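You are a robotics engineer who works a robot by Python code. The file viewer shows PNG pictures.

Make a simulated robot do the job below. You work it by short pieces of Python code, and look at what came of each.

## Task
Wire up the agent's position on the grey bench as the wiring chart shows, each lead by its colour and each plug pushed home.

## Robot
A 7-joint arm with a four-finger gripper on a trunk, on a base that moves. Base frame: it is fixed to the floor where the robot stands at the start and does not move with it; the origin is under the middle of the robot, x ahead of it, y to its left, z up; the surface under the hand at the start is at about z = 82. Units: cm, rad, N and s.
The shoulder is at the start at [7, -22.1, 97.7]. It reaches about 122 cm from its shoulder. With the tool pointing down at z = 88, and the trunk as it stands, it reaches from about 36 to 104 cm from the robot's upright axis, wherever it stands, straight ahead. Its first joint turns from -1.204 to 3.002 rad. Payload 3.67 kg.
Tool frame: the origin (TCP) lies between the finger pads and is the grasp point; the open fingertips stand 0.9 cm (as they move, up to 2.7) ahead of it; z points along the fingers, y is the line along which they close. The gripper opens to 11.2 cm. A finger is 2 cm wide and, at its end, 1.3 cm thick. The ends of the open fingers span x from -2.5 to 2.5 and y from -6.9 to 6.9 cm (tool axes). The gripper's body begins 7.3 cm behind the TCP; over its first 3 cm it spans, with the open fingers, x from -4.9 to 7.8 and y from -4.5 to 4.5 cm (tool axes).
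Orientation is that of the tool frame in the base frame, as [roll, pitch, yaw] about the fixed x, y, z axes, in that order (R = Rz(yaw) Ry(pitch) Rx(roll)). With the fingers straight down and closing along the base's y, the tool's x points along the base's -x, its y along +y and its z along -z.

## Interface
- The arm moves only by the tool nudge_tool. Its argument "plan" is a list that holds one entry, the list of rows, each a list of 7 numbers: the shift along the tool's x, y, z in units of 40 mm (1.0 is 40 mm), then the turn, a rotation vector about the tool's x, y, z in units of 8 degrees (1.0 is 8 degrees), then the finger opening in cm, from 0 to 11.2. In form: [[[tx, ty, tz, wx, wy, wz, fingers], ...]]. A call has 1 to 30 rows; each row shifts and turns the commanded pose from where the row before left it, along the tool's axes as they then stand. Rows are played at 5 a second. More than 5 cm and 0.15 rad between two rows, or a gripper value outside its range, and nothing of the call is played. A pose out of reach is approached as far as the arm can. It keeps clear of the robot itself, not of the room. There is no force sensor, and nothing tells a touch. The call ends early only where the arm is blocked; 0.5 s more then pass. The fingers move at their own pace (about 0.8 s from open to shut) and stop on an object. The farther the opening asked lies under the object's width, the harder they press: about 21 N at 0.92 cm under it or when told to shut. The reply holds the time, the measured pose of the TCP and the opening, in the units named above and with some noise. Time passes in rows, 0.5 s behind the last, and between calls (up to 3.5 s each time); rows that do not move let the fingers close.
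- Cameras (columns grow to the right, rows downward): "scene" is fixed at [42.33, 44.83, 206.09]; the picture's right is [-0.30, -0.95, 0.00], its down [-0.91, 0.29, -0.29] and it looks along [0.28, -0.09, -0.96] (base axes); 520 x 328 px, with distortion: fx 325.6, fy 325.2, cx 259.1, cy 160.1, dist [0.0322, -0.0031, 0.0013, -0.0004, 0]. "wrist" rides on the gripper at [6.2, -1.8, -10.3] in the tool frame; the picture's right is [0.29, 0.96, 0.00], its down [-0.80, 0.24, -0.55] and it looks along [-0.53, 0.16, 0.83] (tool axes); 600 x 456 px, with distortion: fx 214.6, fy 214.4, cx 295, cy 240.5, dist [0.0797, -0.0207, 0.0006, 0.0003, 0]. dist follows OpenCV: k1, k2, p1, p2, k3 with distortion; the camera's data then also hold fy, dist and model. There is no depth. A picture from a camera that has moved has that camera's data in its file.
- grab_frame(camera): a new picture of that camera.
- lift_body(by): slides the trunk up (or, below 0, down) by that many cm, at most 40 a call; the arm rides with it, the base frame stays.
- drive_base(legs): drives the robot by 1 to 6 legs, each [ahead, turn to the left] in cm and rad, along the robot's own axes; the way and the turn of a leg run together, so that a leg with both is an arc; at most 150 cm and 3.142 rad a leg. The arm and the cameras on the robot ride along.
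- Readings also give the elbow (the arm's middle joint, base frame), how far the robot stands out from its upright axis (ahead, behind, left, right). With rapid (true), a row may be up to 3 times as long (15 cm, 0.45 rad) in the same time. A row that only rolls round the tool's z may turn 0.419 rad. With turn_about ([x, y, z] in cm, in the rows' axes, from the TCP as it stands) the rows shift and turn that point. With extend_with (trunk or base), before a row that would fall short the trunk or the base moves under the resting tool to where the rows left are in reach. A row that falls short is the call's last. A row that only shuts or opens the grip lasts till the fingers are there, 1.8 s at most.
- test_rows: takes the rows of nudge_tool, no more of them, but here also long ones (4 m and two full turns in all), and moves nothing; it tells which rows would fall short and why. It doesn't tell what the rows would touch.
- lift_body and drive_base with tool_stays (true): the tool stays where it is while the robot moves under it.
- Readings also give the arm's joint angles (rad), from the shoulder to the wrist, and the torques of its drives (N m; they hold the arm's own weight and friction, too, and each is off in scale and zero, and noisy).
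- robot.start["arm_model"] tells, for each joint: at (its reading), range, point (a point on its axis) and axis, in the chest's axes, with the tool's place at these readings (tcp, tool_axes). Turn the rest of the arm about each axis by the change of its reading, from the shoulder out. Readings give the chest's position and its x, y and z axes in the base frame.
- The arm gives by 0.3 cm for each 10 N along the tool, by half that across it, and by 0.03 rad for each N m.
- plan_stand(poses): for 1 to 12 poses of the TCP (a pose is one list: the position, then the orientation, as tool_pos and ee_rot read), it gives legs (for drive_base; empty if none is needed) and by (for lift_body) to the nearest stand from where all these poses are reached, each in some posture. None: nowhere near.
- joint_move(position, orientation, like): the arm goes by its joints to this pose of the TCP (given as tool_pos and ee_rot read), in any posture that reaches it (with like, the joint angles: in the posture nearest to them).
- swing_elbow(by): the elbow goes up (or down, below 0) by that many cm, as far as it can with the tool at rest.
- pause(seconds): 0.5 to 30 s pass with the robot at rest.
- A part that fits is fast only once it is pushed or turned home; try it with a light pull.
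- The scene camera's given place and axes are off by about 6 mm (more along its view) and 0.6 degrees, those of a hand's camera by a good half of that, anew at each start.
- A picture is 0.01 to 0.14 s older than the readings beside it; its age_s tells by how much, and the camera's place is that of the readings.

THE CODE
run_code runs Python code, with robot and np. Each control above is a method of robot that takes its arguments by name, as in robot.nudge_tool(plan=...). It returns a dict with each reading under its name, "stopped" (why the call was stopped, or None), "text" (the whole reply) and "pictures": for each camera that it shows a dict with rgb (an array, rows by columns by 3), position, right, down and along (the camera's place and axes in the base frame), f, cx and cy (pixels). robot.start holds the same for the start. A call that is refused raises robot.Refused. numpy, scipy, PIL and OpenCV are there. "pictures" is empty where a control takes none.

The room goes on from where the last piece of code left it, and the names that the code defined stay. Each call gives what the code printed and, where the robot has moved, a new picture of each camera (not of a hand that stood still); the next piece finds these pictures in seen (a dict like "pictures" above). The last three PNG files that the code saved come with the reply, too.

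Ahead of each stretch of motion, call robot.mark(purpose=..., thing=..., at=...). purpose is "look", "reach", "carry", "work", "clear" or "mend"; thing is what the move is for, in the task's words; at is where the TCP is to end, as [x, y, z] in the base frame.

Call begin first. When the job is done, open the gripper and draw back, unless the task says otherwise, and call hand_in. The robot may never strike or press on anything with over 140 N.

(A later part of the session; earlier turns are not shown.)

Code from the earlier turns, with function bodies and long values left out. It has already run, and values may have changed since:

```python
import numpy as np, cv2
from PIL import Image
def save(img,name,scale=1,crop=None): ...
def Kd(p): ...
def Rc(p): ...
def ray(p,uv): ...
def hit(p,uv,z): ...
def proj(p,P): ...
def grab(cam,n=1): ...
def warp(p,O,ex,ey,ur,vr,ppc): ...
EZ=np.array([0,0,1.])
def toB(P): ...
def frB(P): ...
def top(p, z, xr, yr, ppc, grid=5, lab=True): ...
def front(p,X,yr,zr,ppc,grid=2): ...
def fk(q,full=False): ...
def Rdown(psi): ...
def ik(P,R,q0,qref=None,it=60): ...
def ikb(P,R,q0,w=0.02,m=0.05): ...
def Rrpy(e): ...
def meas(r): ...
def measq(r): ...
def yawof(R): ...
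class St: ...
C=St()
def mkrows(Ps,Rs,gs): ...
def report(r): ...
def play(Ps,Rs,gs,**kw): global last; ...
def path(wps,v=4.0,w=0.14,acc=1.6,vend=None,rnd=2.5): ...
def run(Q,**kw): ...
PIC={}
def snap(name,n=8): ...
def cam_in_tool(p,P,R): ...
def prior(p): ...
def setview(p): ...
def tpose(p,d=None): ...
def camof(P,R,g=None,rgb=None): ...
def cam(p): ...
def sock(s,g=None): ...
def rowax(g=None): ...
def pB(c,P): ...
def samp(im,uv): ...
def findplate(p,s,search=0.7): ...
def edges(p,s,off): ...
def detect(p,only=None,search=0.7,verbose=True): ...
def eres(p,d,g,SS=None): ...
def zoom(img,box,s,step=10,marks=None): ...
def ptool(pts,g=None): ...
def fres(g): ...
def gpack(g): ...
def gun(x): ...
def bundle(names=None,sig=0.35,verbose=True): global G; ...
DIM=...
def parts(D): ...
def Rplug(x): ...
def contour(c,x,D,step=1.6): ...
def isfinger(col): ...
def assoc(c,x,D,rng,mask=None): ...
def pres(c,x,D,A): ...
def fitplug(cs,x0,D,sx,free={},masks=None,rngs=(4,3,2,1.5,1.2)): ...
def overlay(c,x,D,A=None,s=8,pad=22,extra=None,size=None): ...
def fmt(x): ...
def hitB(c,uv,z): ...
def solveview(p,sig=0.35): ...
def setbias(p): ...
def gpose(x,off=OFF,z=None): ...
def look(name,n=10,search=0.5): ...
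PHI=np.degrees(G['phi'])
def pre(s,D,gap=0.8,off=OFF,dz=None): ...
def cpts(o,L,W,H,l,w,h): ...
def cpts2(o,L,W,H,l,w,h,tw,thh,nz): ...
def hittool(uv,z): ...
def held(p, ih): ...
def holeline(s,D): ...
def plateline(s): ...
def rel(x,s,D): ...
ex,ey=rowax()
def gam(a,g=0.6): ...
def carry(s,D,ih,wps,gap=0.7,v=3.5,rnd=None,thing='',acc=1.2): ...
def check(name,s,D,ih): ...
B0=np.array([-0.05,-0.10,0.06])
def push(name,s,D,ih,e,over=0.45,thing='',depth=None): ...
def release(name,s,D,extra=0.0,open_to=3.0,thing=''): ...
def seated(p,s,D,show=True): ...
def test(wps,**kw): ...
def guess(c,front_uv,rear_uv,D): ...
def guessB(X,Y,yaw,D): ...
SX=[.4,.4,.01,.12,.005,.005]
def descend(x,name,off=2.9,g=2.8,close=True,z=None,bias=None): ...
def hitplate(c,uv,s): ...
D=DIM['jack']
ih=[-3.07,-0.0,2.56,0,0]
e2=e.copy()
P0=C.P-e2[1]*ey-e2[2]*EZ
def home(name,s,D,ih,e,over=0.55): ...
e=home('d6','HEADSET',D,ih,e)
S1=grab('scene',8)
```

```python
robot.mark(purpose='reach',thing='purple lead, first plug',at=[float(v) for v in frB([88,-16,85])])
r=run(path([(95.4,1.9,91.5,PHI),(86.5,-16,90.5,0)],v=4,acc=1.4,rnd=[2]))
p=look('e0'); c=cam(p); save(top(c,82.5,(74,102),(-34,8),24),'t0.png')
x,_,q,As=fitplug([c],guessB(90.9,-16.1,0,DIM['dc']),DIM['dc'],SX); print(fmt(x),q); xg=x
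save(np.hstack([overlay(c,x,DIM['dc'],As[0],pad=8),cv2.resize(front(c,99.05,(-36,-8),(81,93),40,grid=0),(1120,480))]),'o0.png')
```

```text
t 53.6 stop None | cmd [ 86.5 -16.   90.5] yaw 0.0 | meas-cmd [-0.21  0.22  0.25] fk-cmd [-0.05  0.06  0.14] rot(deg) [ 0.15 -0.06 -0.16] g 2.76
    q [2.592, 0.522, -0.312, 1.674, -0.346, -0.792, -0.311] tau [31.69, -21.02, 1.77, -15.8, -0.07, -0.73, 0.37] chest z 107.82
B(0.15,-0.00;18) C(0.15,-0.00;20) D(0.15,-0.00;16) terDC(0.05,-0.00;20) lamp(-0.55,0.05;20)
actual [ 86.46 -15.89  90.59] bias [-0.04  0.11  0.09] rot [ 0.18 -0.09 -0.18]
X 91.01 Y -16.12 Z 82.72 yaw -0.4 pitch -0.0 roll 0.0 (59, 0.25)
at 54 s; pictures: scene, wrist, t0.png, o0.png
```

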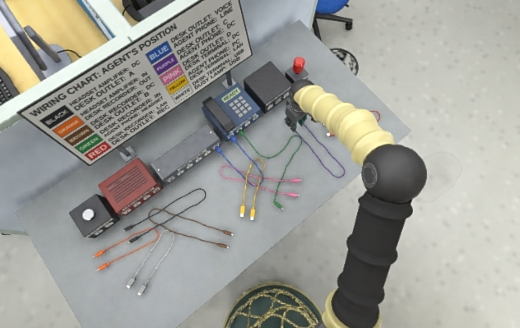

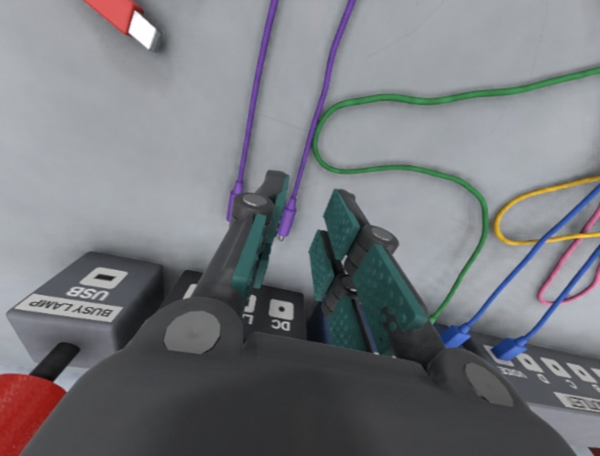

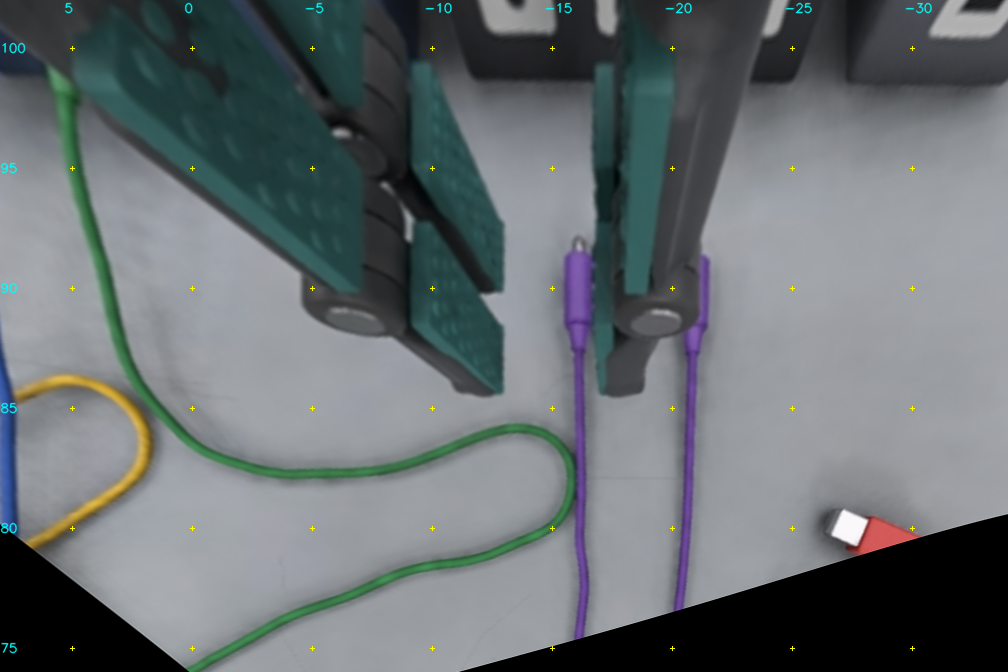

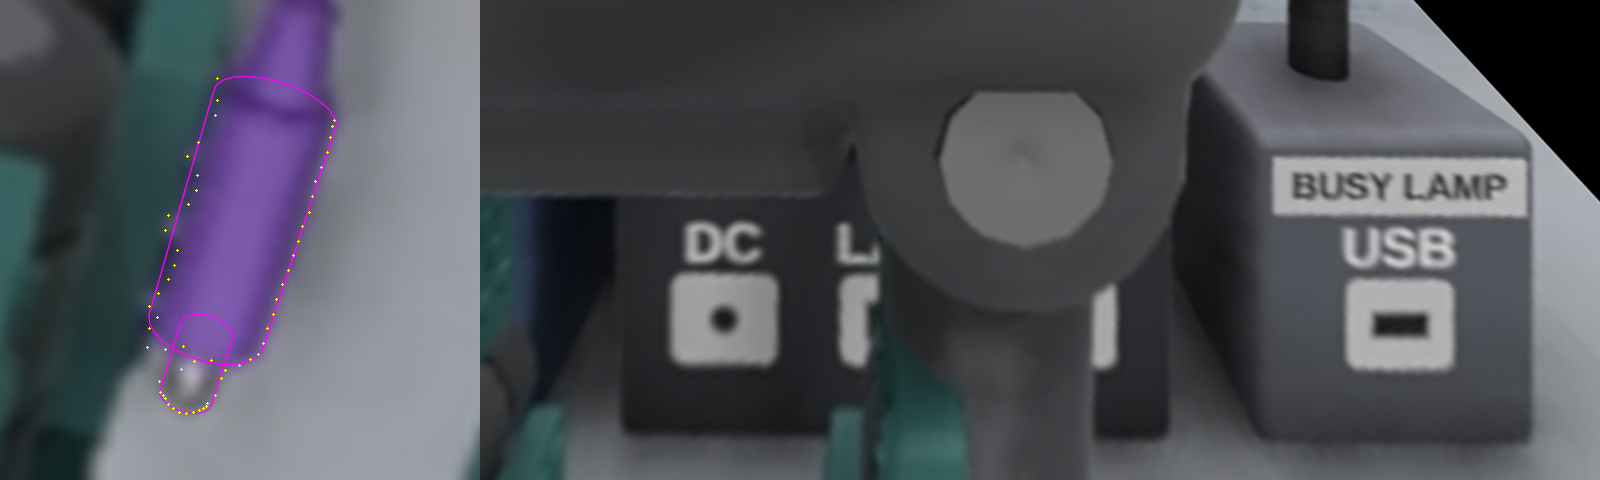

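```python
bundle(); setbias(PIC['e0'])
ims=[]
for k,g_ in (('d1',(68.9,29.6,-148)),('d1',(66.9,33.1,-145)),('a1',(66.9,33.1,-145))):
    c=cam(PIC[k]); x,Dd,q,As=fitplug([c],guessB(*g_,DIM['dc']),DIM['dc'],SX,rngs=(8,6,4,3,2,1.5)); print(k,fmt(x),q)
    ims.append(overlay(c,x,dict(DIM['dc'],l=0.95),As[0],pad=6))
save(np.hstack(ims),'o0.png')
c=cam(PIC['e0']); xg,_,q,As=fitplug([c],xg,DIM['dc'],SX); print(fmt(xg),q)
```

```text
dt [-0.0332 -0.2548  0.3679] +- [0.0407 0.0164 0.0806]
dr [0.0018 0.0049 0.0063] +- [0.0004 0.0013 0.0009]
X0 99.2643 +- 0.0488
phi -0.0096 +- 0.0009
zs 85.091 +- 0.0868
sp 4.2005 +- 0.0061
w 2.6187 +- 0.0063
h 2.2206 +- 0.0075
bloom 0.1093 +- 0.0218
Y [ 65.7     53.5076  34.2224   6.0137 -14.0838 -30.8226] +- [1.     0.0814 0.0489 0.0239 0.034  0.0635]
dX [ 0.     -0.0021  0.001   0.0015 -0.0012  0.0008] +- [0.03   0.0179 0.0153 0.0148 0.0153 0.0229]
f [2.4856 0.5005 5.6058 0.8876 1.7159 2.6519] +- [0.0181 0.0131 0.0333 0.0487 0.0181 0.0634]
finger res 0.17
c5 111 med 0.05 max 0.2 [ 0.02  0.02 -0.02] [ 0.02 -0.   -0.01]
d2 119 med 0.05 max 0.2 [ 0.01 -0.04 -0.03] [-0.02  0.   -0.01]
d3 114 med 0.05 max 0.5 [0.02 0.   0.05] [ 0.02 -0.01 -0.03]
d4 119 med 0.04 max 0.2 [-0.06 -0.03 -0.01] [-0.01  0.01 -0.02]
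d5 116 med 0.05 max 0.2 [-0.03 -0.02  0.07] [ 0.02 -0.01  0.04]
d6 106 med 0.05 max 0.2 [-0.01  0.04 -0.03] [-0.01 -0.01  0.01]
d7 91 med 0.05 max 0.2 [0. 0. 0.] [-0.03  0.    0.01]
e0 94 med 0.05 max 0.5 [ 0.04  0.01 -0.03] [ 0.    0.01 -0.02]
actual [ 86.42 -15.86  90.61] bias [-0.08  0.14  0.11] rot [ 0.11 -0.09 -0.22]
d1 X 69.14 Y 29.44 Z 82.72 yaw -136.9 pitch -0.1 roll -0.0 (61, 0.48)
d1 X 66.85 Y 32.83 Z 82.72 yaw -144.5 pitch -0.1 roll 0.0 (92, 0.18)
a1 X 66.91 Y 33.08 Z 82.72 yaw -144.0 pitch -0.0 roll -0.0 (78, 0.26)
X 90.99 Y -16.10 Z 82.72 yaw -0.4 pitch -0.0 roll -0.0 (58, 0.23)
at 54 s; pictures: o0.png
```

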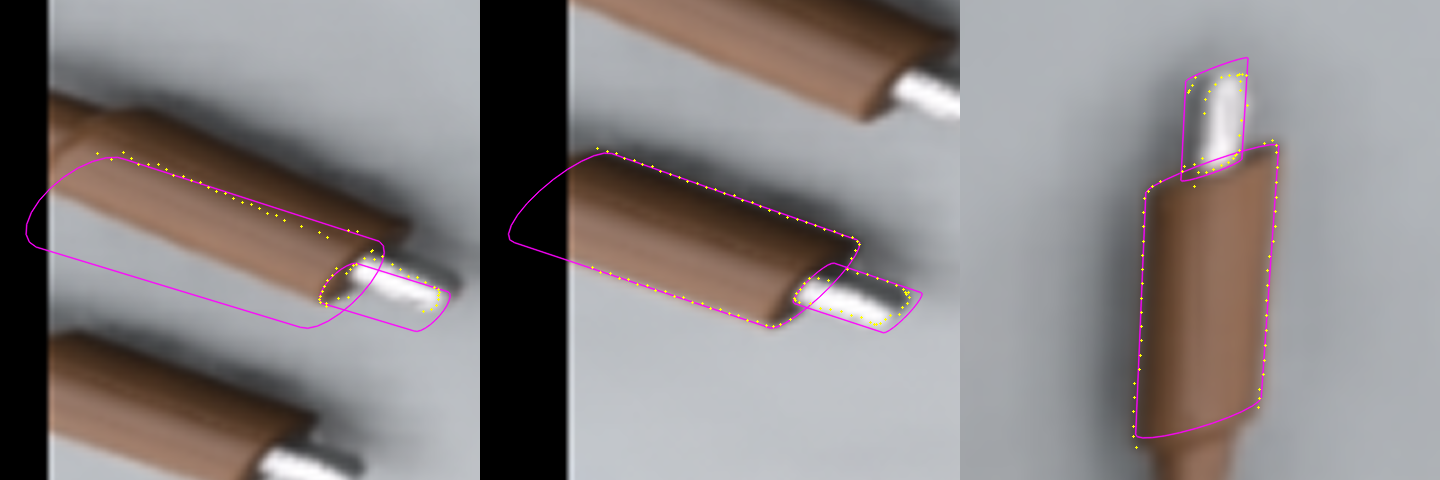

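```python
ZB=82.01; ZG=84.88; DIM['dc'].update(l=0.9,L=2.6,W=1.17,H=1.17); DIM['jack'].update(L=2.6,W=1.17,H=1.17); D=DIM['dc']
xg,_,q,As=fitplug([c],guessB(91.05,-16.1,0,D),D,SX); print(fmt(xg),q)
p=descend(xg,'e1',off=2.95,bias=np.r_[C.b[:2]*0.7,0.13])
def inhand(p,D,off=2.95,show=True):
    # in-hand pose: height from the bench, length position from the body's front top edge in the picture
    dz=tpose(p)[0][2]-(ZB+D['H']/2); g=p['rgb'].astype(np.float32); xs=np.arange(-off-0.6,-off+0.6,0.02); est=[]
    for y in ((0.0,0.1,0.2,0.3) if D['kind']=='cyl' else (-0.1,0.1,0.3,0.45)):
        zt=dz-(np.sqrt((D['W']/2)**2-y*y) if D['kind']=='cyl' else D['H']/2)
        uv=ptool(np.c_[xs,np.full(len(xs),y),np.full(len(xs),zt)]).astype(np.float32); col=cv2.remap(g,uv[None,:,0],uv[None,:,1],cv2.INTER_CUBIC)[0]
        gr=np.linalg.norm(col[10:]-col[:-10],axis=1); est.append(xs[5:-5][gr.argmax()])
    ih=[float(np.median(est)),-0.01,float(dz),0,0]; print('in hand',np.round(ih,2),np.round(est,2))
    c=cam(p); c['rgb']=gam(c['rgb'],.7); save(overlay(c,held(p,ih),D,s=7,size=34),'z0.png'); return ih
ih=inhand(p,D)
```

```text
X 91.04 Y -16.06 Z 82.59 yaw -0.8 pitch -0.0 roll 0.0 (59, 0.24)
t 55.3 stop None | cmd [ 88.15 -16.12  84.75] yaw -0.8 | meas-cmd [ 0.05 -0.08 -0.09] fk-cmd [-0.02 -0.18 -0.12] rot(deg) [ 0.15 -0.06  0.17] g 1.25
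    q [2.475, 0.543, -0.276, 1.63, -0.339, -0.733, -0.305] tau [33.48, -19.51, 1.54, -14.73, -0.03, -0.65, 0.18] chest z 107.81
lamp(0.05,0.05;18)
actual [ 88.15 -16.29  84.68] bias [ 0.01 -0.17 -0.07] rot [0.07 0.01 0.12]
in hand [-3.18 -0.01  2.08  0.    0.  ] [-3.45 -3.39 -2.97 -2.97]
at 55 s; pictures: scene, wrist, z0.png
```

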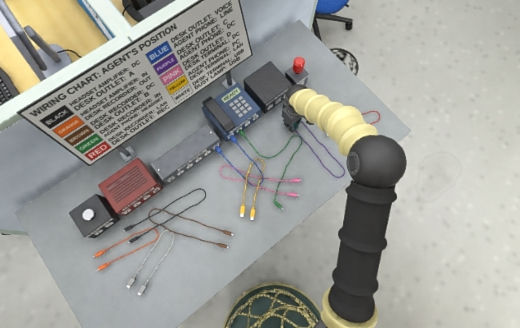

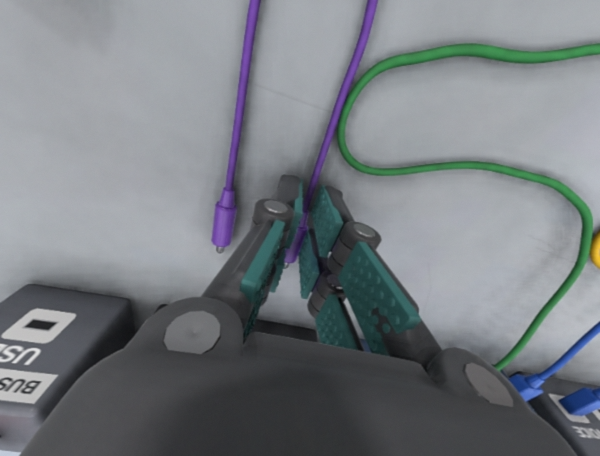

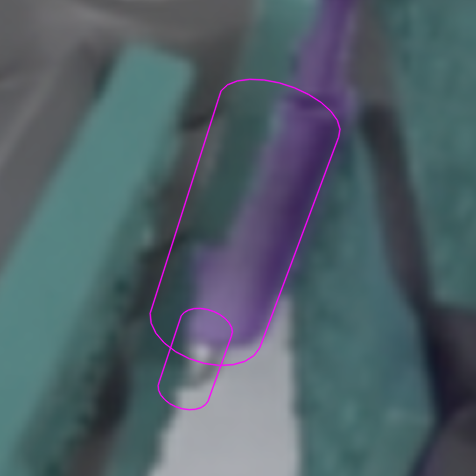

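```python
def inhand(p,D,off=2.95,lum=0,dz=None):
    dz=tpose(p)[0][2]-(ZB+D['H']/2) if dz is None else dz; g=p['rgb'].astype(np.float32); xs=np.arange(-off-0.6,-off+0.6,0.02); est=[]
    for y in ((0.05,0.15,0.25,0.33) if D['kind']=='cyl' else (-0.1,0.1,0.3,0.45)):
        zt=dz-(np.sqrt((D['W']/2)**2-y*y) if D['kind']=='cyl' else D['H']/2)
        uv=ptool(np.c_[xs,np.full(len(xs),y),np.full(len(xs),zt)]).astype(np.float32); col=cv2.remap(g,uv[None,:,0],uv[None,:,1],cv2.INTER_CUBIC)[0]
        if lum: f=col.mean(1)*lum
        else: ch=col-col.mean(1,keepdims=True); d=ch[-12:].mean(0); f=ch@d/np.linalg.norm(d)
        gr=f[12:]-f[:-12]; est.append(xs[6:-6][gr.argmax()])
    ih=[float(np.median(est)),-0.01,float(dz),0,0]; print('in hand',np.round(ih,2),np.round(est,2))
    c=cam(p); c['rgb']=gam(c['rgb'],.7); save(overlay(c,held(p,ih),D,s=7,size=34),'z0.png'); return ih
ih=inhand(p,D)
B0=np.array([-0.02,-0.12,0.05])
r=carry('phoDC',D,ih,[(C.P[0],C.P[1],88.5,C.yaw)],thing='purple lead, first plug to phone DC',gap=0.5)
e=check('e2','phoDC',D,ih)
```

```text
in hand [-2.97 -0.01  2.08  0.    0.  ] [-2.99 -2.97 -2.97 -2.93]
t 57.5 stop None | cmd [94.73 -2.21 87.13] yaw -0.6 | meas-cmd [-0.02  0.06 -0.05] fk-cmd [0.07 0.03 0.14] rot(deg) [ 0.15 -0.06 -0.03] g 1.25
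    q [2.431, 0.363, -0.14, 1.642, -0.258, -0.749, -0.152] tau [39.71, -12.05, -1.68, -14.22, 0.0, -0.55, 0.28] chest z 107.8
B(-0.20,0.05;10) C(-0.10,0.10;20) D(-0.10,0.10;19) PC(-0.00,0.10;12) terDC(0.05,0.10;20) ter2(0.10,0.05;11)
actual [94.72 -2.16 87.15] bias [-0.01  0.05  0.02] rot [ 0.09 -0.01 -0.11]
tip-socket [-0.49  0.17 -0.03] yaw -0.7
at 57 s; pictures: scene, wrist, z0.png, o0.png
```

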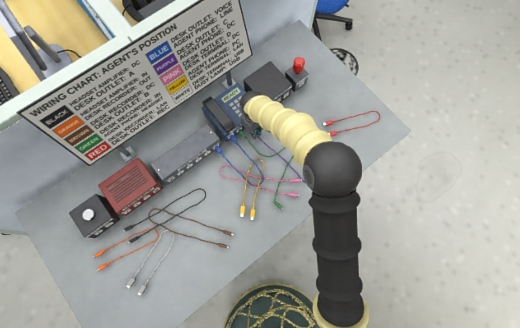

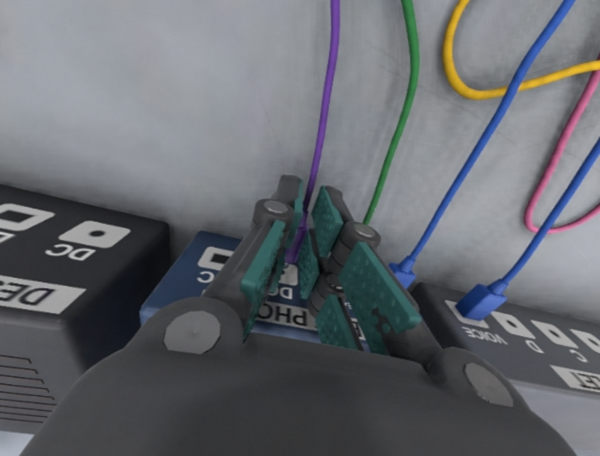

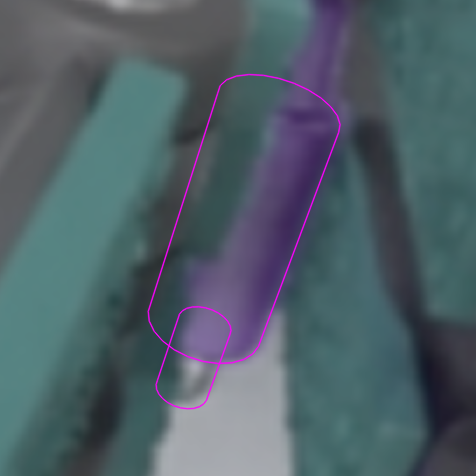

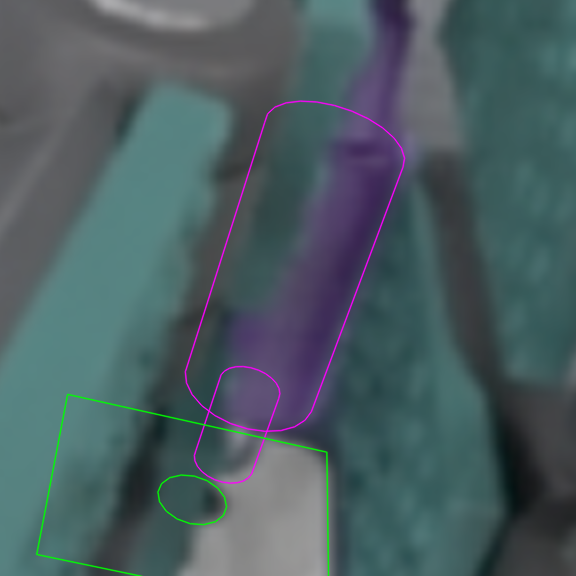

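```python
def force(r): return (r['joint torques'][5]+0.7)/0.245
def insert(name,s,D,ih,e,thing,tol=0.09,over=0.55):
    robot.mark(purpose='work',thing=thing,at=[float(v) for v in frB(C.P+ex*(D['l']-e[0]))])
    if np.hypot(e[1],e[2])>tol and e[0]<-0.25:
        P0=C.P-e[1]*ey-e[2]*EZ; T=-e[0]-0.17
        run([(*(P0+ex*T*0.5),C.yaw,C.g),(*(P0+ex*T),C.yaw,C.g)]); e=check(name+'a',s,D,ih)
    P0=C.P-e[1]*ey-e[2]*EZ; T=-e[0]+0.42; s1=max(0,-e[0]-0.12)
    r=run([(*(P0+ex*q),C.yaw,C.g) for q in ([s1*.5] if s1>0.25 else [])+[s1,(s1+T)/2,T]]); e=check(name+'b',s,D,ih); print('force %.1f'%force(r))
    if e[0]<0.17 or force(r)>9: print('NOT ENTERED'); return e,False
    e=home(name+'c',s,D,ih,e,over); return e,True
e,ok=insert('e3','phoDC',D,ih,e,'purple lead, push plug into phone DC')
```

```text
t 58.2 stop None | cmd [95.05 -2.39 87.15] yaw -0.6 | meas-cmd [-0.14 -0.08  0.31] fk-cmd [-0.06 -0.23  0.36] rot(deg) [ 0.15  0.06 -0.03] g 1.25
    q [2.431, 0.367, -0.141, 1.632, -0.26, -0.759, -0.157] tau [39.96, -12.22, -0.16, -15.68, -0.08, -0.64, 0.37] chest z 107.8
B(-0.05,-0.05;10) C(0.05,0.05;20) D(0.05,0.05;19) PC(-0.00,0.05;10) terDC(0.05,0.10;20) ter2(0.10,0.05;13)
actual [94.92 -2.56 87.4 ] bias [-0.13 -0.17  0.25] rot [ 0.12  0.09 -0.11]
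tip-socket [-0.29 -0.23  0.22] yaw -0.7
t 59.2 stop None | cmd [95.76 -2.16 86.93] yaw -0.6 | meas-cmd [-0.31 -0.05  0.21] fk-cmd [-0.17 -0.1   0.28] rot(deg) [-0.09  0.06 -0.38] g 1.25
    q [2.417, 0.358, -0.134, 1.618, -0.255, -0.761, -0.148] tau [38.18, -14.02, 3.38, -16.5, 0.93, 0.32, -0.03] chest z 107.71
C(0.05,0.10;20) D(0.05,0.10;19) PC(0.05,0.10;12) terDC(0.05,0.10;20) ter2(0.10,0.05;11)
actual [95.54 -2.3  87.16] bias [-0.23 -0.13  0.23] rot [-0.1   0.01 -0.44]
tip-socket [ 0.33  0.01 -0.01] yaw -1.0
force 4.2
t 59.9 stop None | cmd [96.68 -2.17 86.93] yaw -0.6 | meas-cmd [-0.63  0.03  0.1 ] fk-cmd [-0.63 -0.05  0.2 ] rot(deg) [-0.09  0.4  -0.43] g 1.25
    q [2.403, 0.356, -0.129, 1.595, -0.251, -0.778, -0.148] tau [39.79, -15.23, 6.89, -18.99, 1.09, 2.63, 0.22] chest z 107.66
C(0.25,-0.15;18) D(0.25,-0.15;20) PC(-0.00,-0.15;13) terDC(-0.00,-0.15;20) ter2(-0.00,-0.20;11)
actual [96.12 -2.31 87.19] bias [-0.56 -0.13  0.25] rot [-0.12  0.36 -0.45]
tip-socket [ 0.89  0.   -0.01] yaw -1.0
push force ~13.6 N
at 60 s; pictures: scene, wrist, o0.png
```

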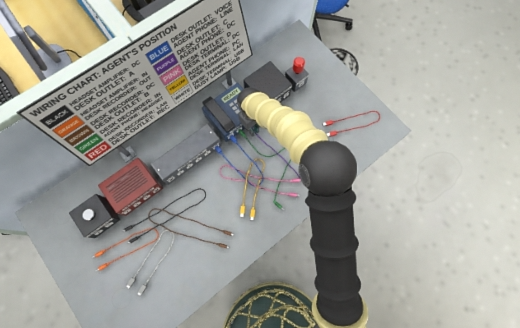

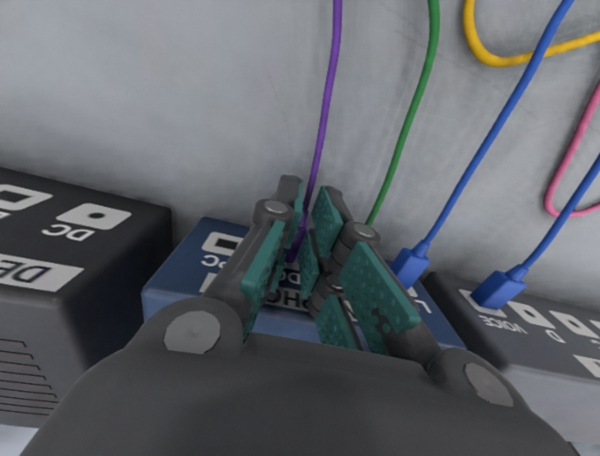

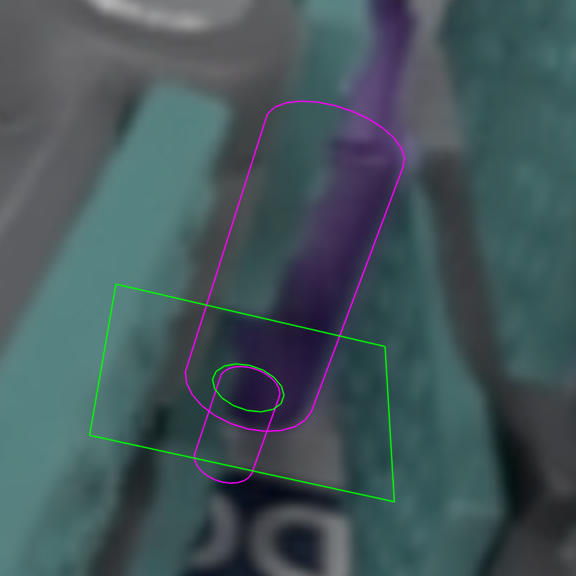

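```python
B0=np.array([-0.05,-0.14,0.14])
def carry(s,D,ih,wps,gap=0.45,v=3.5,rnd=None,thing='',acc=1.2):
    t=pre(s,D,gap=gap,off=-ih[0],dz=ih[2])-B0-ey*ih[1]
    robot.mark(purpose='carry',thing=thing,at=[float(v) for v in frB(t)])
    W=list(wps)+[(t[0]-2.4,t[1]+0.02,t[2],PHI),(t[0]-0.25,t[1],t[2],PHI)]
    Q=path(W,v=v,acc=acc,vend=0.5,rnd=(rnd or [2.5]*len(wps))+[1.2])
    return run(np.vstack([Q,np.r_[t,PHI,C.g]]))
o=release('e4','phoDC',D,open_to=2.8,thing='purple lead, first plug')
def scene(xr=(54,104),yr=(-52,80),ppc=11,name='t0.png'):
    global S1
    S1=grab('scene',8); save(top(S1,82.5,xr,yr,ppc),name)
scene(yr=(-40,40),ppc=12)
```

```text
t 61.1 stop None | cmd [96.17 -2.17 86.93] yaw -0.6 | meas-cmd [-0.05 -0.05  0.21] fk-cmd [-0.1   0.02  0.23] rot(deg) [0.32 0.11 0.08] g 2.79
    q [2.409, 0.365, -0.127, 1.602, -0.253, -0.771, -0.159] tau [40.74, -12.84, -0.87, -14.31, -0.04, -0.87, 0.17] chest z 107.76
C(0.05,0.05;20) D(0.05,0.10;20) terDC(0.05,0.05;20)
actual [96.1  -2.27 87.07] bias [-0.07 -0.1   0.14] rot [0.29 0.08 0.11]
seated phoDC gap 0.01 dy 0.01 (51, 0.25)
at 61 s; pictures: scene, wrist, o0.png, t0.png
```

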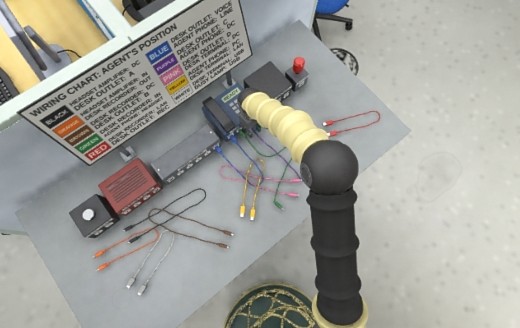

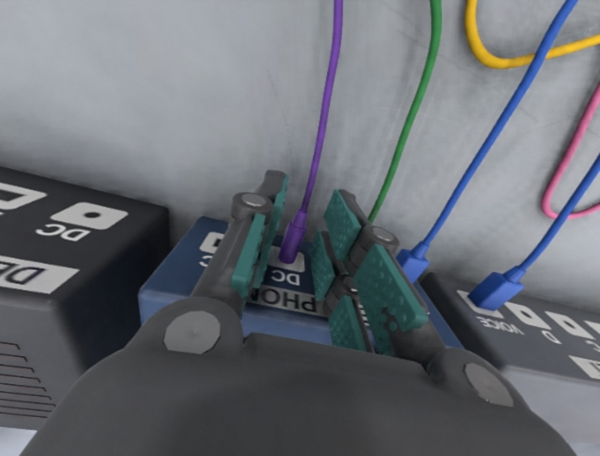

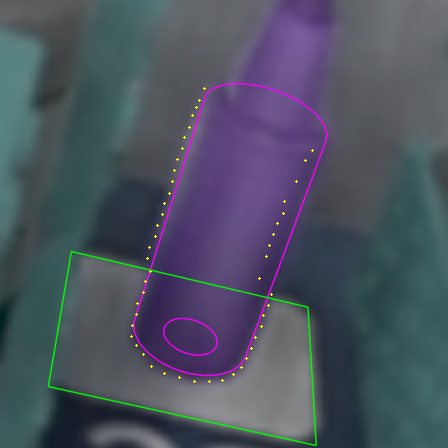

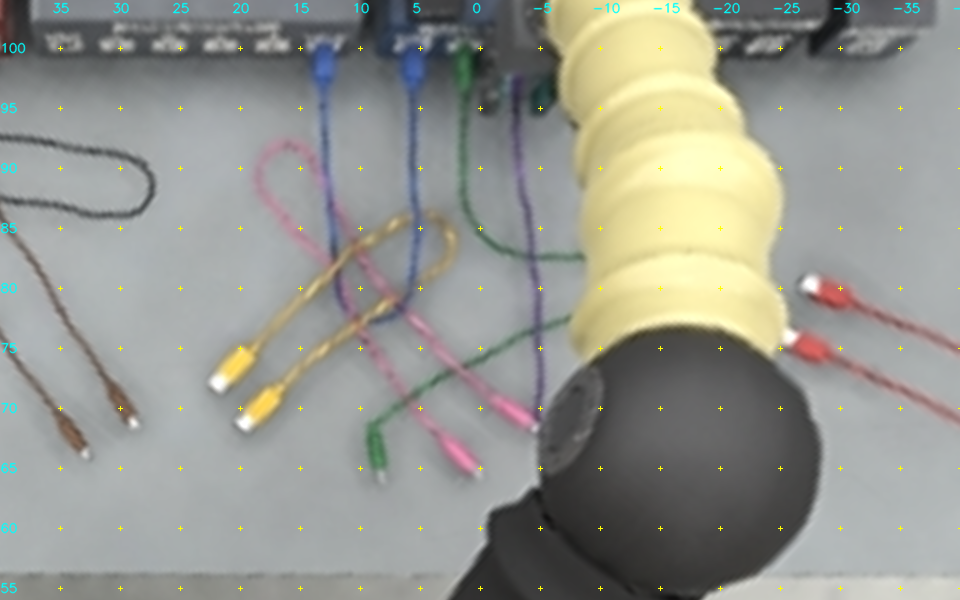

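```python
def approach(X,Y,yaw,D,name,via=(),thing='',h=90.3,back=1.2,g=2.8,rise=91.3,v=4.5,rnd=None,fit=True):
    x=guessB(X,Y,yaw,D); t=gpose(x,2.95+back,h)
    robot.mark(purpose='reach',thing=thing,at=[float(v) for v in frB(gpose(x))])
    W=[(C.P[0]-0.7,C.P[1],rise,C.yaw,C.g)]+list(via)+[(*t,yaw,g)]
    run(path(W,v=v,w=0.145,acc=1.5,rnd=rnd or [2]+[5]*len(via)))
    p=look(name); c=cam(p)
    if fit:
        x,_,q,As=fitplug([c],x,D,SX,rngs=(6,4,3,2,1.5,1.2)); print(fmt(x),q); save(overlay(c,x,D,As[0],pad=25),'o0.png')
    return x
xg=approach(68.85,-3.8,-123,DIM['dc'],'f0',via=[(82,-2,93,-55)],thing='pink lead, first plug')
scene(yr=(-40,40),ppc=12)
```

```text
t 65.1 stop None | cmd [71.11 -0.32 90.3 ] yaw -123.0 | meas-cmd [-0.08  0.13  0.16] fk-cmd [-0.09  0.15  0.17] rot(deg) [ 0.02 -0.19  0.05] g 2.79
    q [2.635, -0.007, -0.569, 2.217, 0.539, -0.553, 1.159] tau [27.2, -5.95, -8.98, -12.25, 0.12, -0.71, 0.16] chest z 107.77
lamp(-0.05,-0.05;15)
actual [71.02 -0.24 90.44] bias [-0.09  0.08  0.14] rot [ 0.06 -0.24  0.14]
X 68.76 Y -3.87 Z 82.60 yaw -121.1 pitch -0.0 roll -0.0 (55, 0.27)
at 65 s; pictures: scene, wrist, o0.png, t0.png
```

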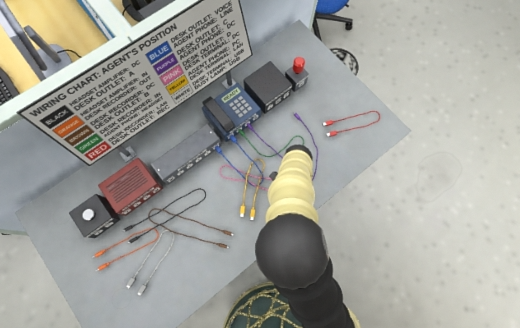

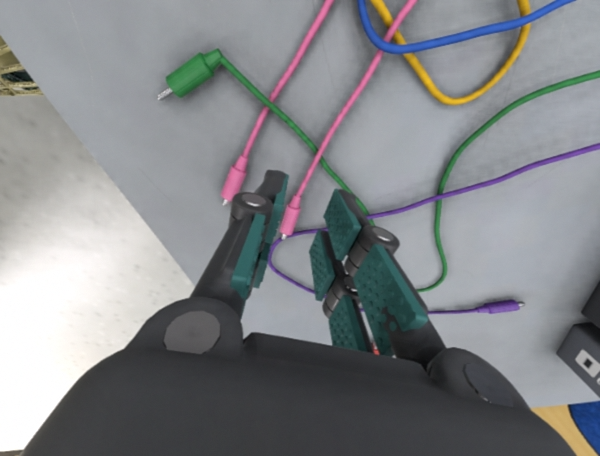

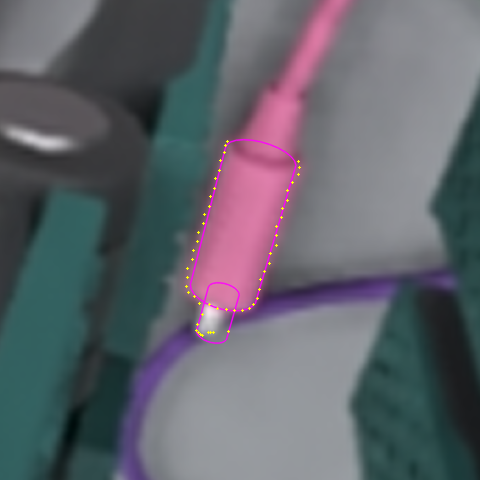

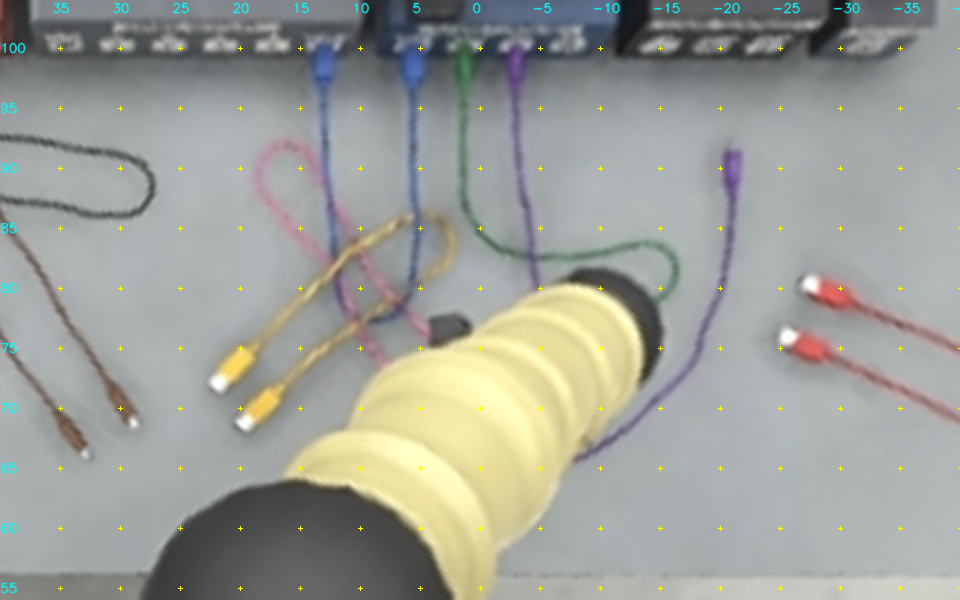

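```python
def foot(p,x,g=2.6,off=2.95,half=7,ppc=34,z=82.3):
    c=cam(p) if 'P0' in p else p; t=gpose(x,off); xr=(t[0]-half,t[0]+half); yr=(t[1]-half,t[1]+half); img=top(c,z,xr,yr,ppc,grid=2)
    d=np.array([np.cos(x[3]),np.sin(x[3])]); n=np.array([-d[1],d[0]])
    for a0,a1 in((.5,2.5),(-2.5,-.5)):
        for s in(1,-1):
            q=np.array([t[:2]+a*d+s*b*n for a,b in((a0,g/2),(a1,g/2),(a1,g/2+1.3),(a0,g/2+1.3))])
            cv2.polylines(img,[np.c_[(yr[1]-q[:,1])*ppc,(xr[1]-q[:,0])*ppc].astype(np.int32)],True,(255,0,0),1,cv2.LINE_AA)
    return img
save(np.hstack([foot(PIC['f0'],xg,2.2,3.0),cv2.resize(top(cam(PIC['f0']),82.3,(62,90),(-12,16),17),(476,476))]),'t0.png')
```

```text
at 65 s; pictures: t0.png
```

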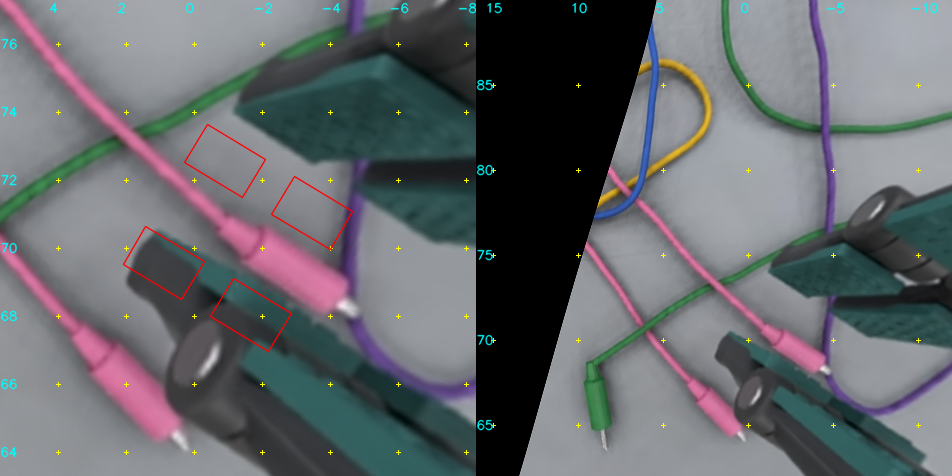

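```python
D=DIM['dc']
def grip(xg,name,D,g=2.6,off=2.97,lum=0,z=None):
    p=descend(xg,name,off=off,g=g,z=z,bias=np.r_[C.b[:2]*0.6,0.08]); return inhand(p,D,off,lum)
ih=grip(xg,'f1',D,g=2.2,off=3.0)
```

```text
t 66.9 stop None | cmd [70.36 -1.35 84.8 ] yaw -121.1 | meas-cmd [-0.06  0.09  0.18] fk-cmd [-0.12  0.11  0.27] rot(deg) [ 0.24 -0.04 -0.16] g 1.29
    q [2.569, 0.087, -0.539, 2.224, 0.546, -0.435, 1.098] tau [30.89, -9.29, -8.4, -9.93, 0.14, -0.67, 0.28] chest z 107.77

actual [70.3  -1.37 84.96] bias [-0.06 -0.02  0.16] rot [ 0.25 -0.09 -0.15]
in hand [-3.02 -0.01  2.36  0.    0.  ] [-3.02 -3.02 -3.02 -3.04]
at 67 s; pictures: scene, wrist, z0.png
```

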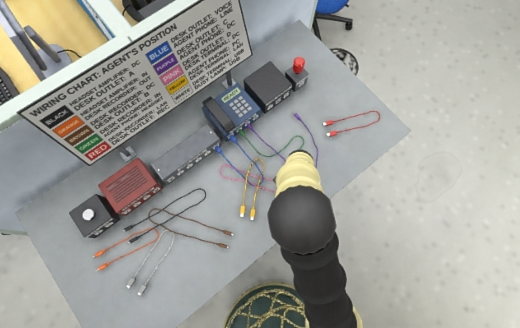

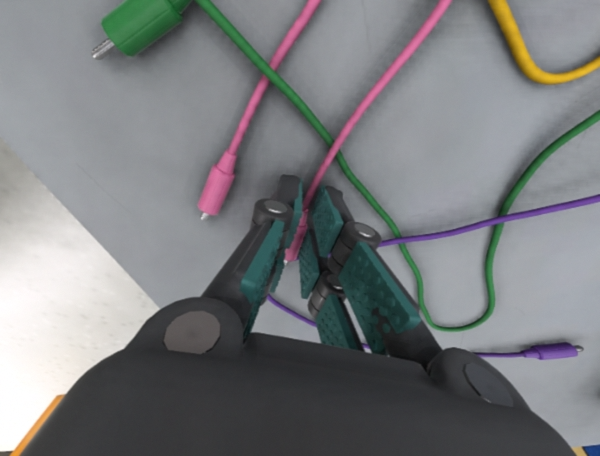

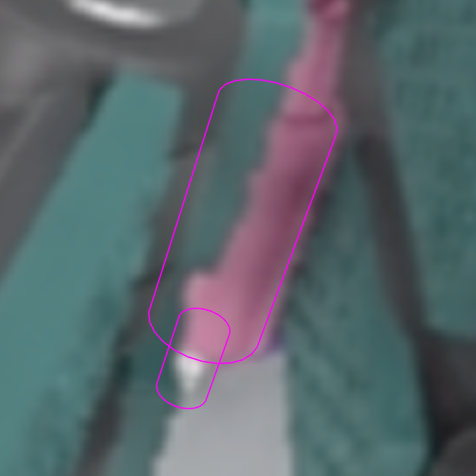

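```python
r=carry('terDC',D,ih,[(C.P[0]+0.3,C.P[1],89.5,-119),(79,-8,91.5,-55),(87.5,-13.5,89,-5)],rnd=[2.5,4,2.5],v=3.5,thing='pink lead, first plug to terminal DC')
e=check('f2','terDC',D,ih)
```

```text
t 72.2 stop None | cmd [ 94.65 -13.89  87.31] yaw -0.6 | meas-cmd [-0.08  0.04  0.15] fk-cmd [-0.06  0.05  0.3 ] rot(deg) [ 0.09 -0.12  0.08] g 1.29
    q [2.419, 0.508, -0.185, 1.497, -0.323, -0.838, -0.267] tau [38.42, -18.2, 0.43, -15.21, 0.05, -0.72, 0.25] chest z 107.74
HEADSET(0.05,0.10;16) ter2(-0.00,0.05;12) ter3(0.05,0.05;20) lamp(0.10,0.05;9)
actual [ 94.56 -13.91  87.49] bias [-0.09 -0.02  0.18] rot [ 0.01 -0.13  0.04]
tip-socket [-0.49  0.12  0.05] yaw -0.5
at 72 s; pictures: scene, wrist, o0.png
```

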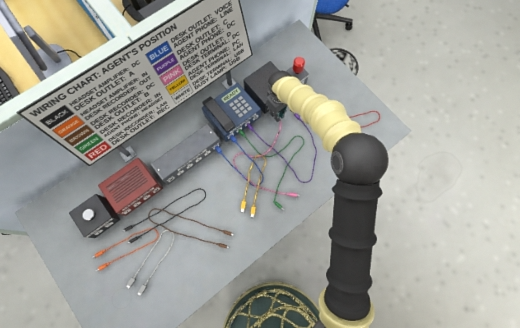

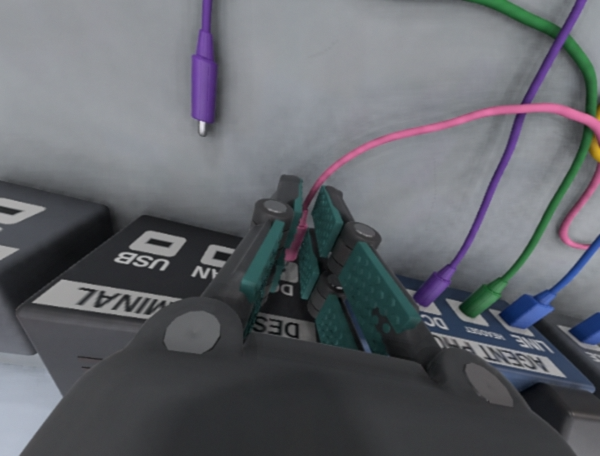

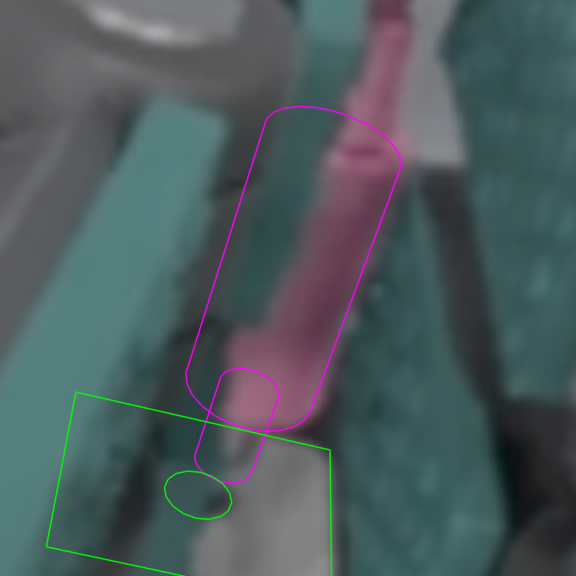

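```python
def insert(name,s,D,ih,e,thing,tol=0.22,over=0.6,gain=0.8):
    robot.mark(purpose='work',thing=thing,at=[float(v) for v in frB(C.P+ex*(D['l']-e[0]))])
    if np.hypot(e[1],e[2])>tol and e[0]<-0.25:
        P0=C.P-gain*(e[1]*ey+e[2]*EZ); T=-e[0]-0.17
        run([(*(P0+ex*T*0.5),C.yaw,C.g),(*(P0+ex*T),C.yaw,C.g)]); e=check(name+'a',s,D,ih)
    P0=C.P-gain*(e[1]*ey+e[2]*EZ); T=-e[0]+0.42; s1=max(0,-e[0]-0.12)
    r=run([(*(P0+ex*q),C.yaw,C.g) for q in ([s1*.5] if s1>0.25 else [])+[s1,(s1+T)/2,T]]); e=check(name+'b',s,D,ih); print('force %.1f'%force(r))
    if e[0]<0.17 or force(r)>9: print('NOT ENTERED'); return e,False
    e=home(name+'c',s,D,ih,e,over); return e,e[0]>D['l']-0.2
def finish(name,s,D,ih,e,thing,open_to=2.8,**kw):
    e,ok=insert(name,s,D,ih,e,thing+', push plug home in '+s,**kw)
    if ok:
        o1=np.array(Image.open('o0.png').resize((448,448))); o=release(name+'r',s,D,open_to=open_to,thing=thing); save(np.hstack([o1,o]),'o0.png')
    return e,ok
e,ok=finish('f3','terDC',D,ih,e,'pink lead')
scene(yr=(-40,40),ppc=12)
```

```text
t 73.3 stop None | cmd [ 95.55 -14.    87.28] yaw -0.6 | meas-cmd [-0.29  0.04  0.28] fk-cmd [-0.28  0.05  0.25] rot(deg) [0.15 0.11 0.14] g 1.29
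    q [2.402, 0.508, -0.175, 1.471, -0.318, -0.855, -0.269] tau [38.9, -17.94, 2.98, -16.8, 0.39, 0.25, 0.18] chest z 107.74
HEADSET(-0.00,0.20;16) phoDC(0.05,0.15;15) ter2(-0.00,0.15;12) ter3(0.05,0.15;20)
actual [ 95.28 -14.07  87.41] bias [-0.27 -0.07  0.13] rot [0.1  0.11 0.09]
tip-socket [ 0.23 -0.02 -0.05] yaw -0.5
force 3.9
t 74.4 stop None | cmd [ 96.6  -14.01  87.28] yaw -0.6 | meas-cmd [-0.64  0.06  0.07] fk-cmd [-0.55  0.03  0.24] rot(deg) [0.15 0.51 0.02] g 1.29
    q [2.382, 0.504, -0.164, 1.442, -0.312, -0.874, -0.271] tau [40.49, -20.77, 4.85, -21.3, 0.99, 3.49, 0.25] chest z 107.72
LINE(-0.05,0.10;12) HEADSET(-0.00,0.10;16) phoDC(-0.00,0.10;15) ter2(0.05,0.05;13) ter3(0.10,0.05;20)
actual [ 95.99 -14.06  87.44] bias [-0.61 -0.06  0.16] rot [0.13 0.52 0.04]
tip-socket [ 0.93 -0.01 -0.05] yaw -0.5
push force ~17.1 N
t 76.1 stop None | cmd [ 96.04 -14.    87.28] yaw -0.6 | meas-cmd [0.09 0.03 0.03] fk-cmd [0.09 0.09 0.16] rot(deg) [ 0.2  -0.12  0.02] g 2.82
    q [2.389, 0.506, -0.166, 1.45, -0.311, -0.86, -0.272] tau [38.49, -16.9, 1.3, -15.66, 0.07, -0.76, 0.11] chest z 107.66
HEADSET(0.10,-0.00;16) phoDC(0.05,-0.00;15) ter2(-0.00,-0.00;9) ter3(-0.00,-0.00;20)
actual [ 96.16 -14.    87.38] bias [0.12 0.   0.1 ] rot [ 0.2  -0.14  0.04]
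seated terDC gap 0.01 dy -0.01 (52, 0.31)
at 76 s; pictures: scene, wrist, o0.png, t0.png
```

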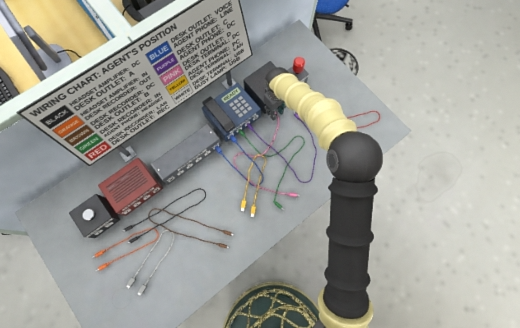

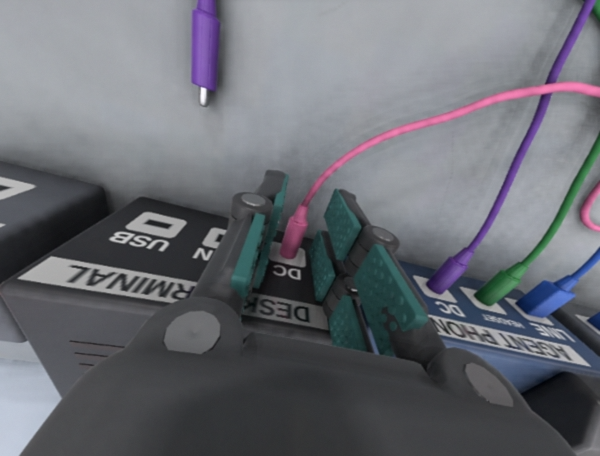

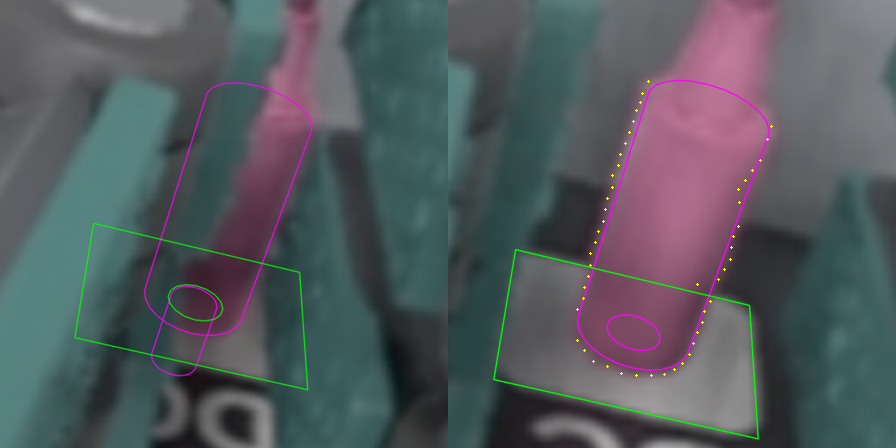

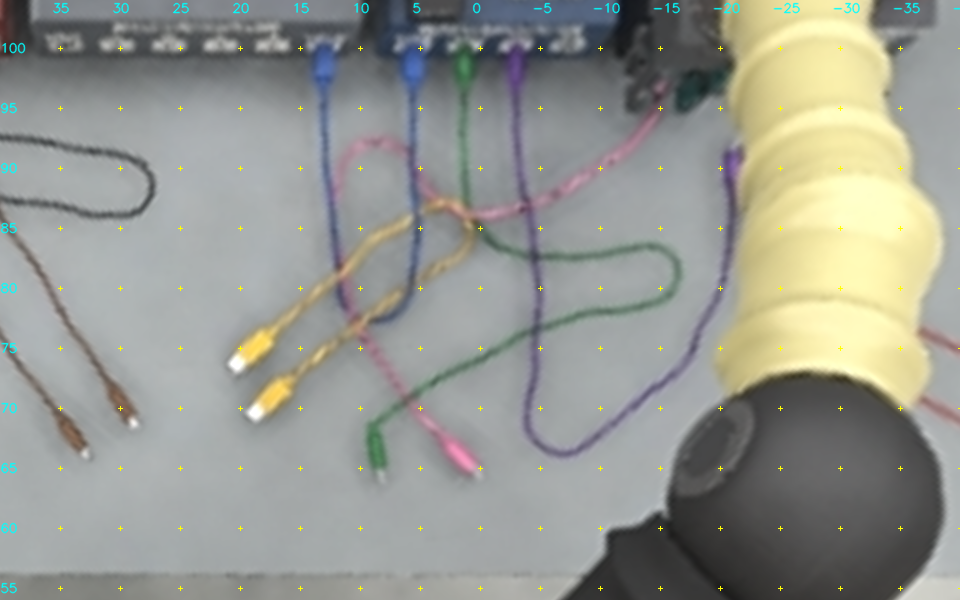

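```python
xg=approach(74.0,19.9,128,DIM['rj'],'g0',via=[(84,6,93,65)],thing='yellow lead, first plug',g=3.0)
save(np.hstack([np.array(Image.open('o0.png'))[:476],foot(PIC['g0'],xg,2.8)]),'o0.png')
```

```text
t 81.1 stop None | cmd [76.55 16.63 90.3 ] yaw 128.0 | meas-cmd [-0.08  0.16  0.04] fk-cmd [-0.09  0.16  0.04] rot(deg) [ 0.18 -0.05  0.01] g 2.97
    q [2.676, 0.595, 0.222, 2.215, -0.977, -0.785, -1.492] tau [27.88, -13.86, 5.78, -10.21, 0.12, -0.63, 0.25] chest z 107.67

actual [76.46 16.72 90.35] bias [-0.1   0.09  0.05] rot [ 0.12 -0.03 -0.02]
X 74.03 Y 19.88 Z 82.54 yaw 133.1 pitch 0.0 roll -0.2 (51, 0.27)
at 81 s; pictures: scene, wrist, o0.png
```

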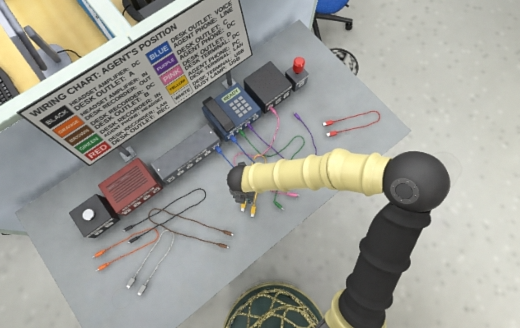

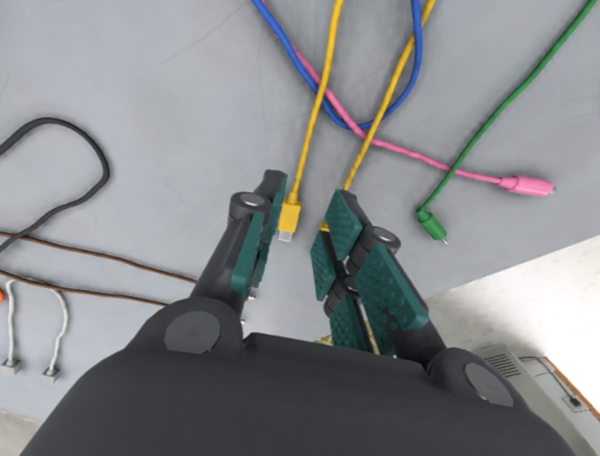

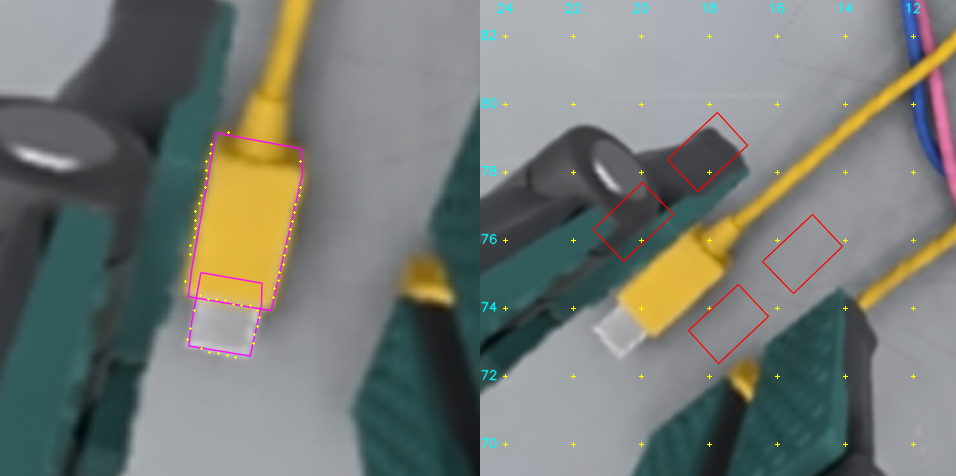

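```python
D=DIM['rj']
ih=grip(xg,'g1',D,g=2.6)
```

```text
t 83.0 stop None | cmd [76.12 17.66 84.8 ] yaw 133.1 | meas-cmd [-0.   -0.17  0.03] fk-cmd [-0.1   0.02  0.11] rot(deg) [-0.02  0.27  0.21] g 1.61
    q [2.574, 0.567, 0.218, 2.231, -1.072, -0.689, -1.496] tau [30.0, -9.79, 4.92, -9.38, 0.15, -0.64, 0.09] chest z 107.65

actual [76.11 17.56 84.94] bias [-0.01 -0.1   0.14] rot [0.04 0.18 0.21]
in hand [-3.04 -0.01  2.4   0.    0.  ] [-3.07 -3.03 -3.05 -3.01]
at 83 s; pictures: scene, wrist, z0.png
```

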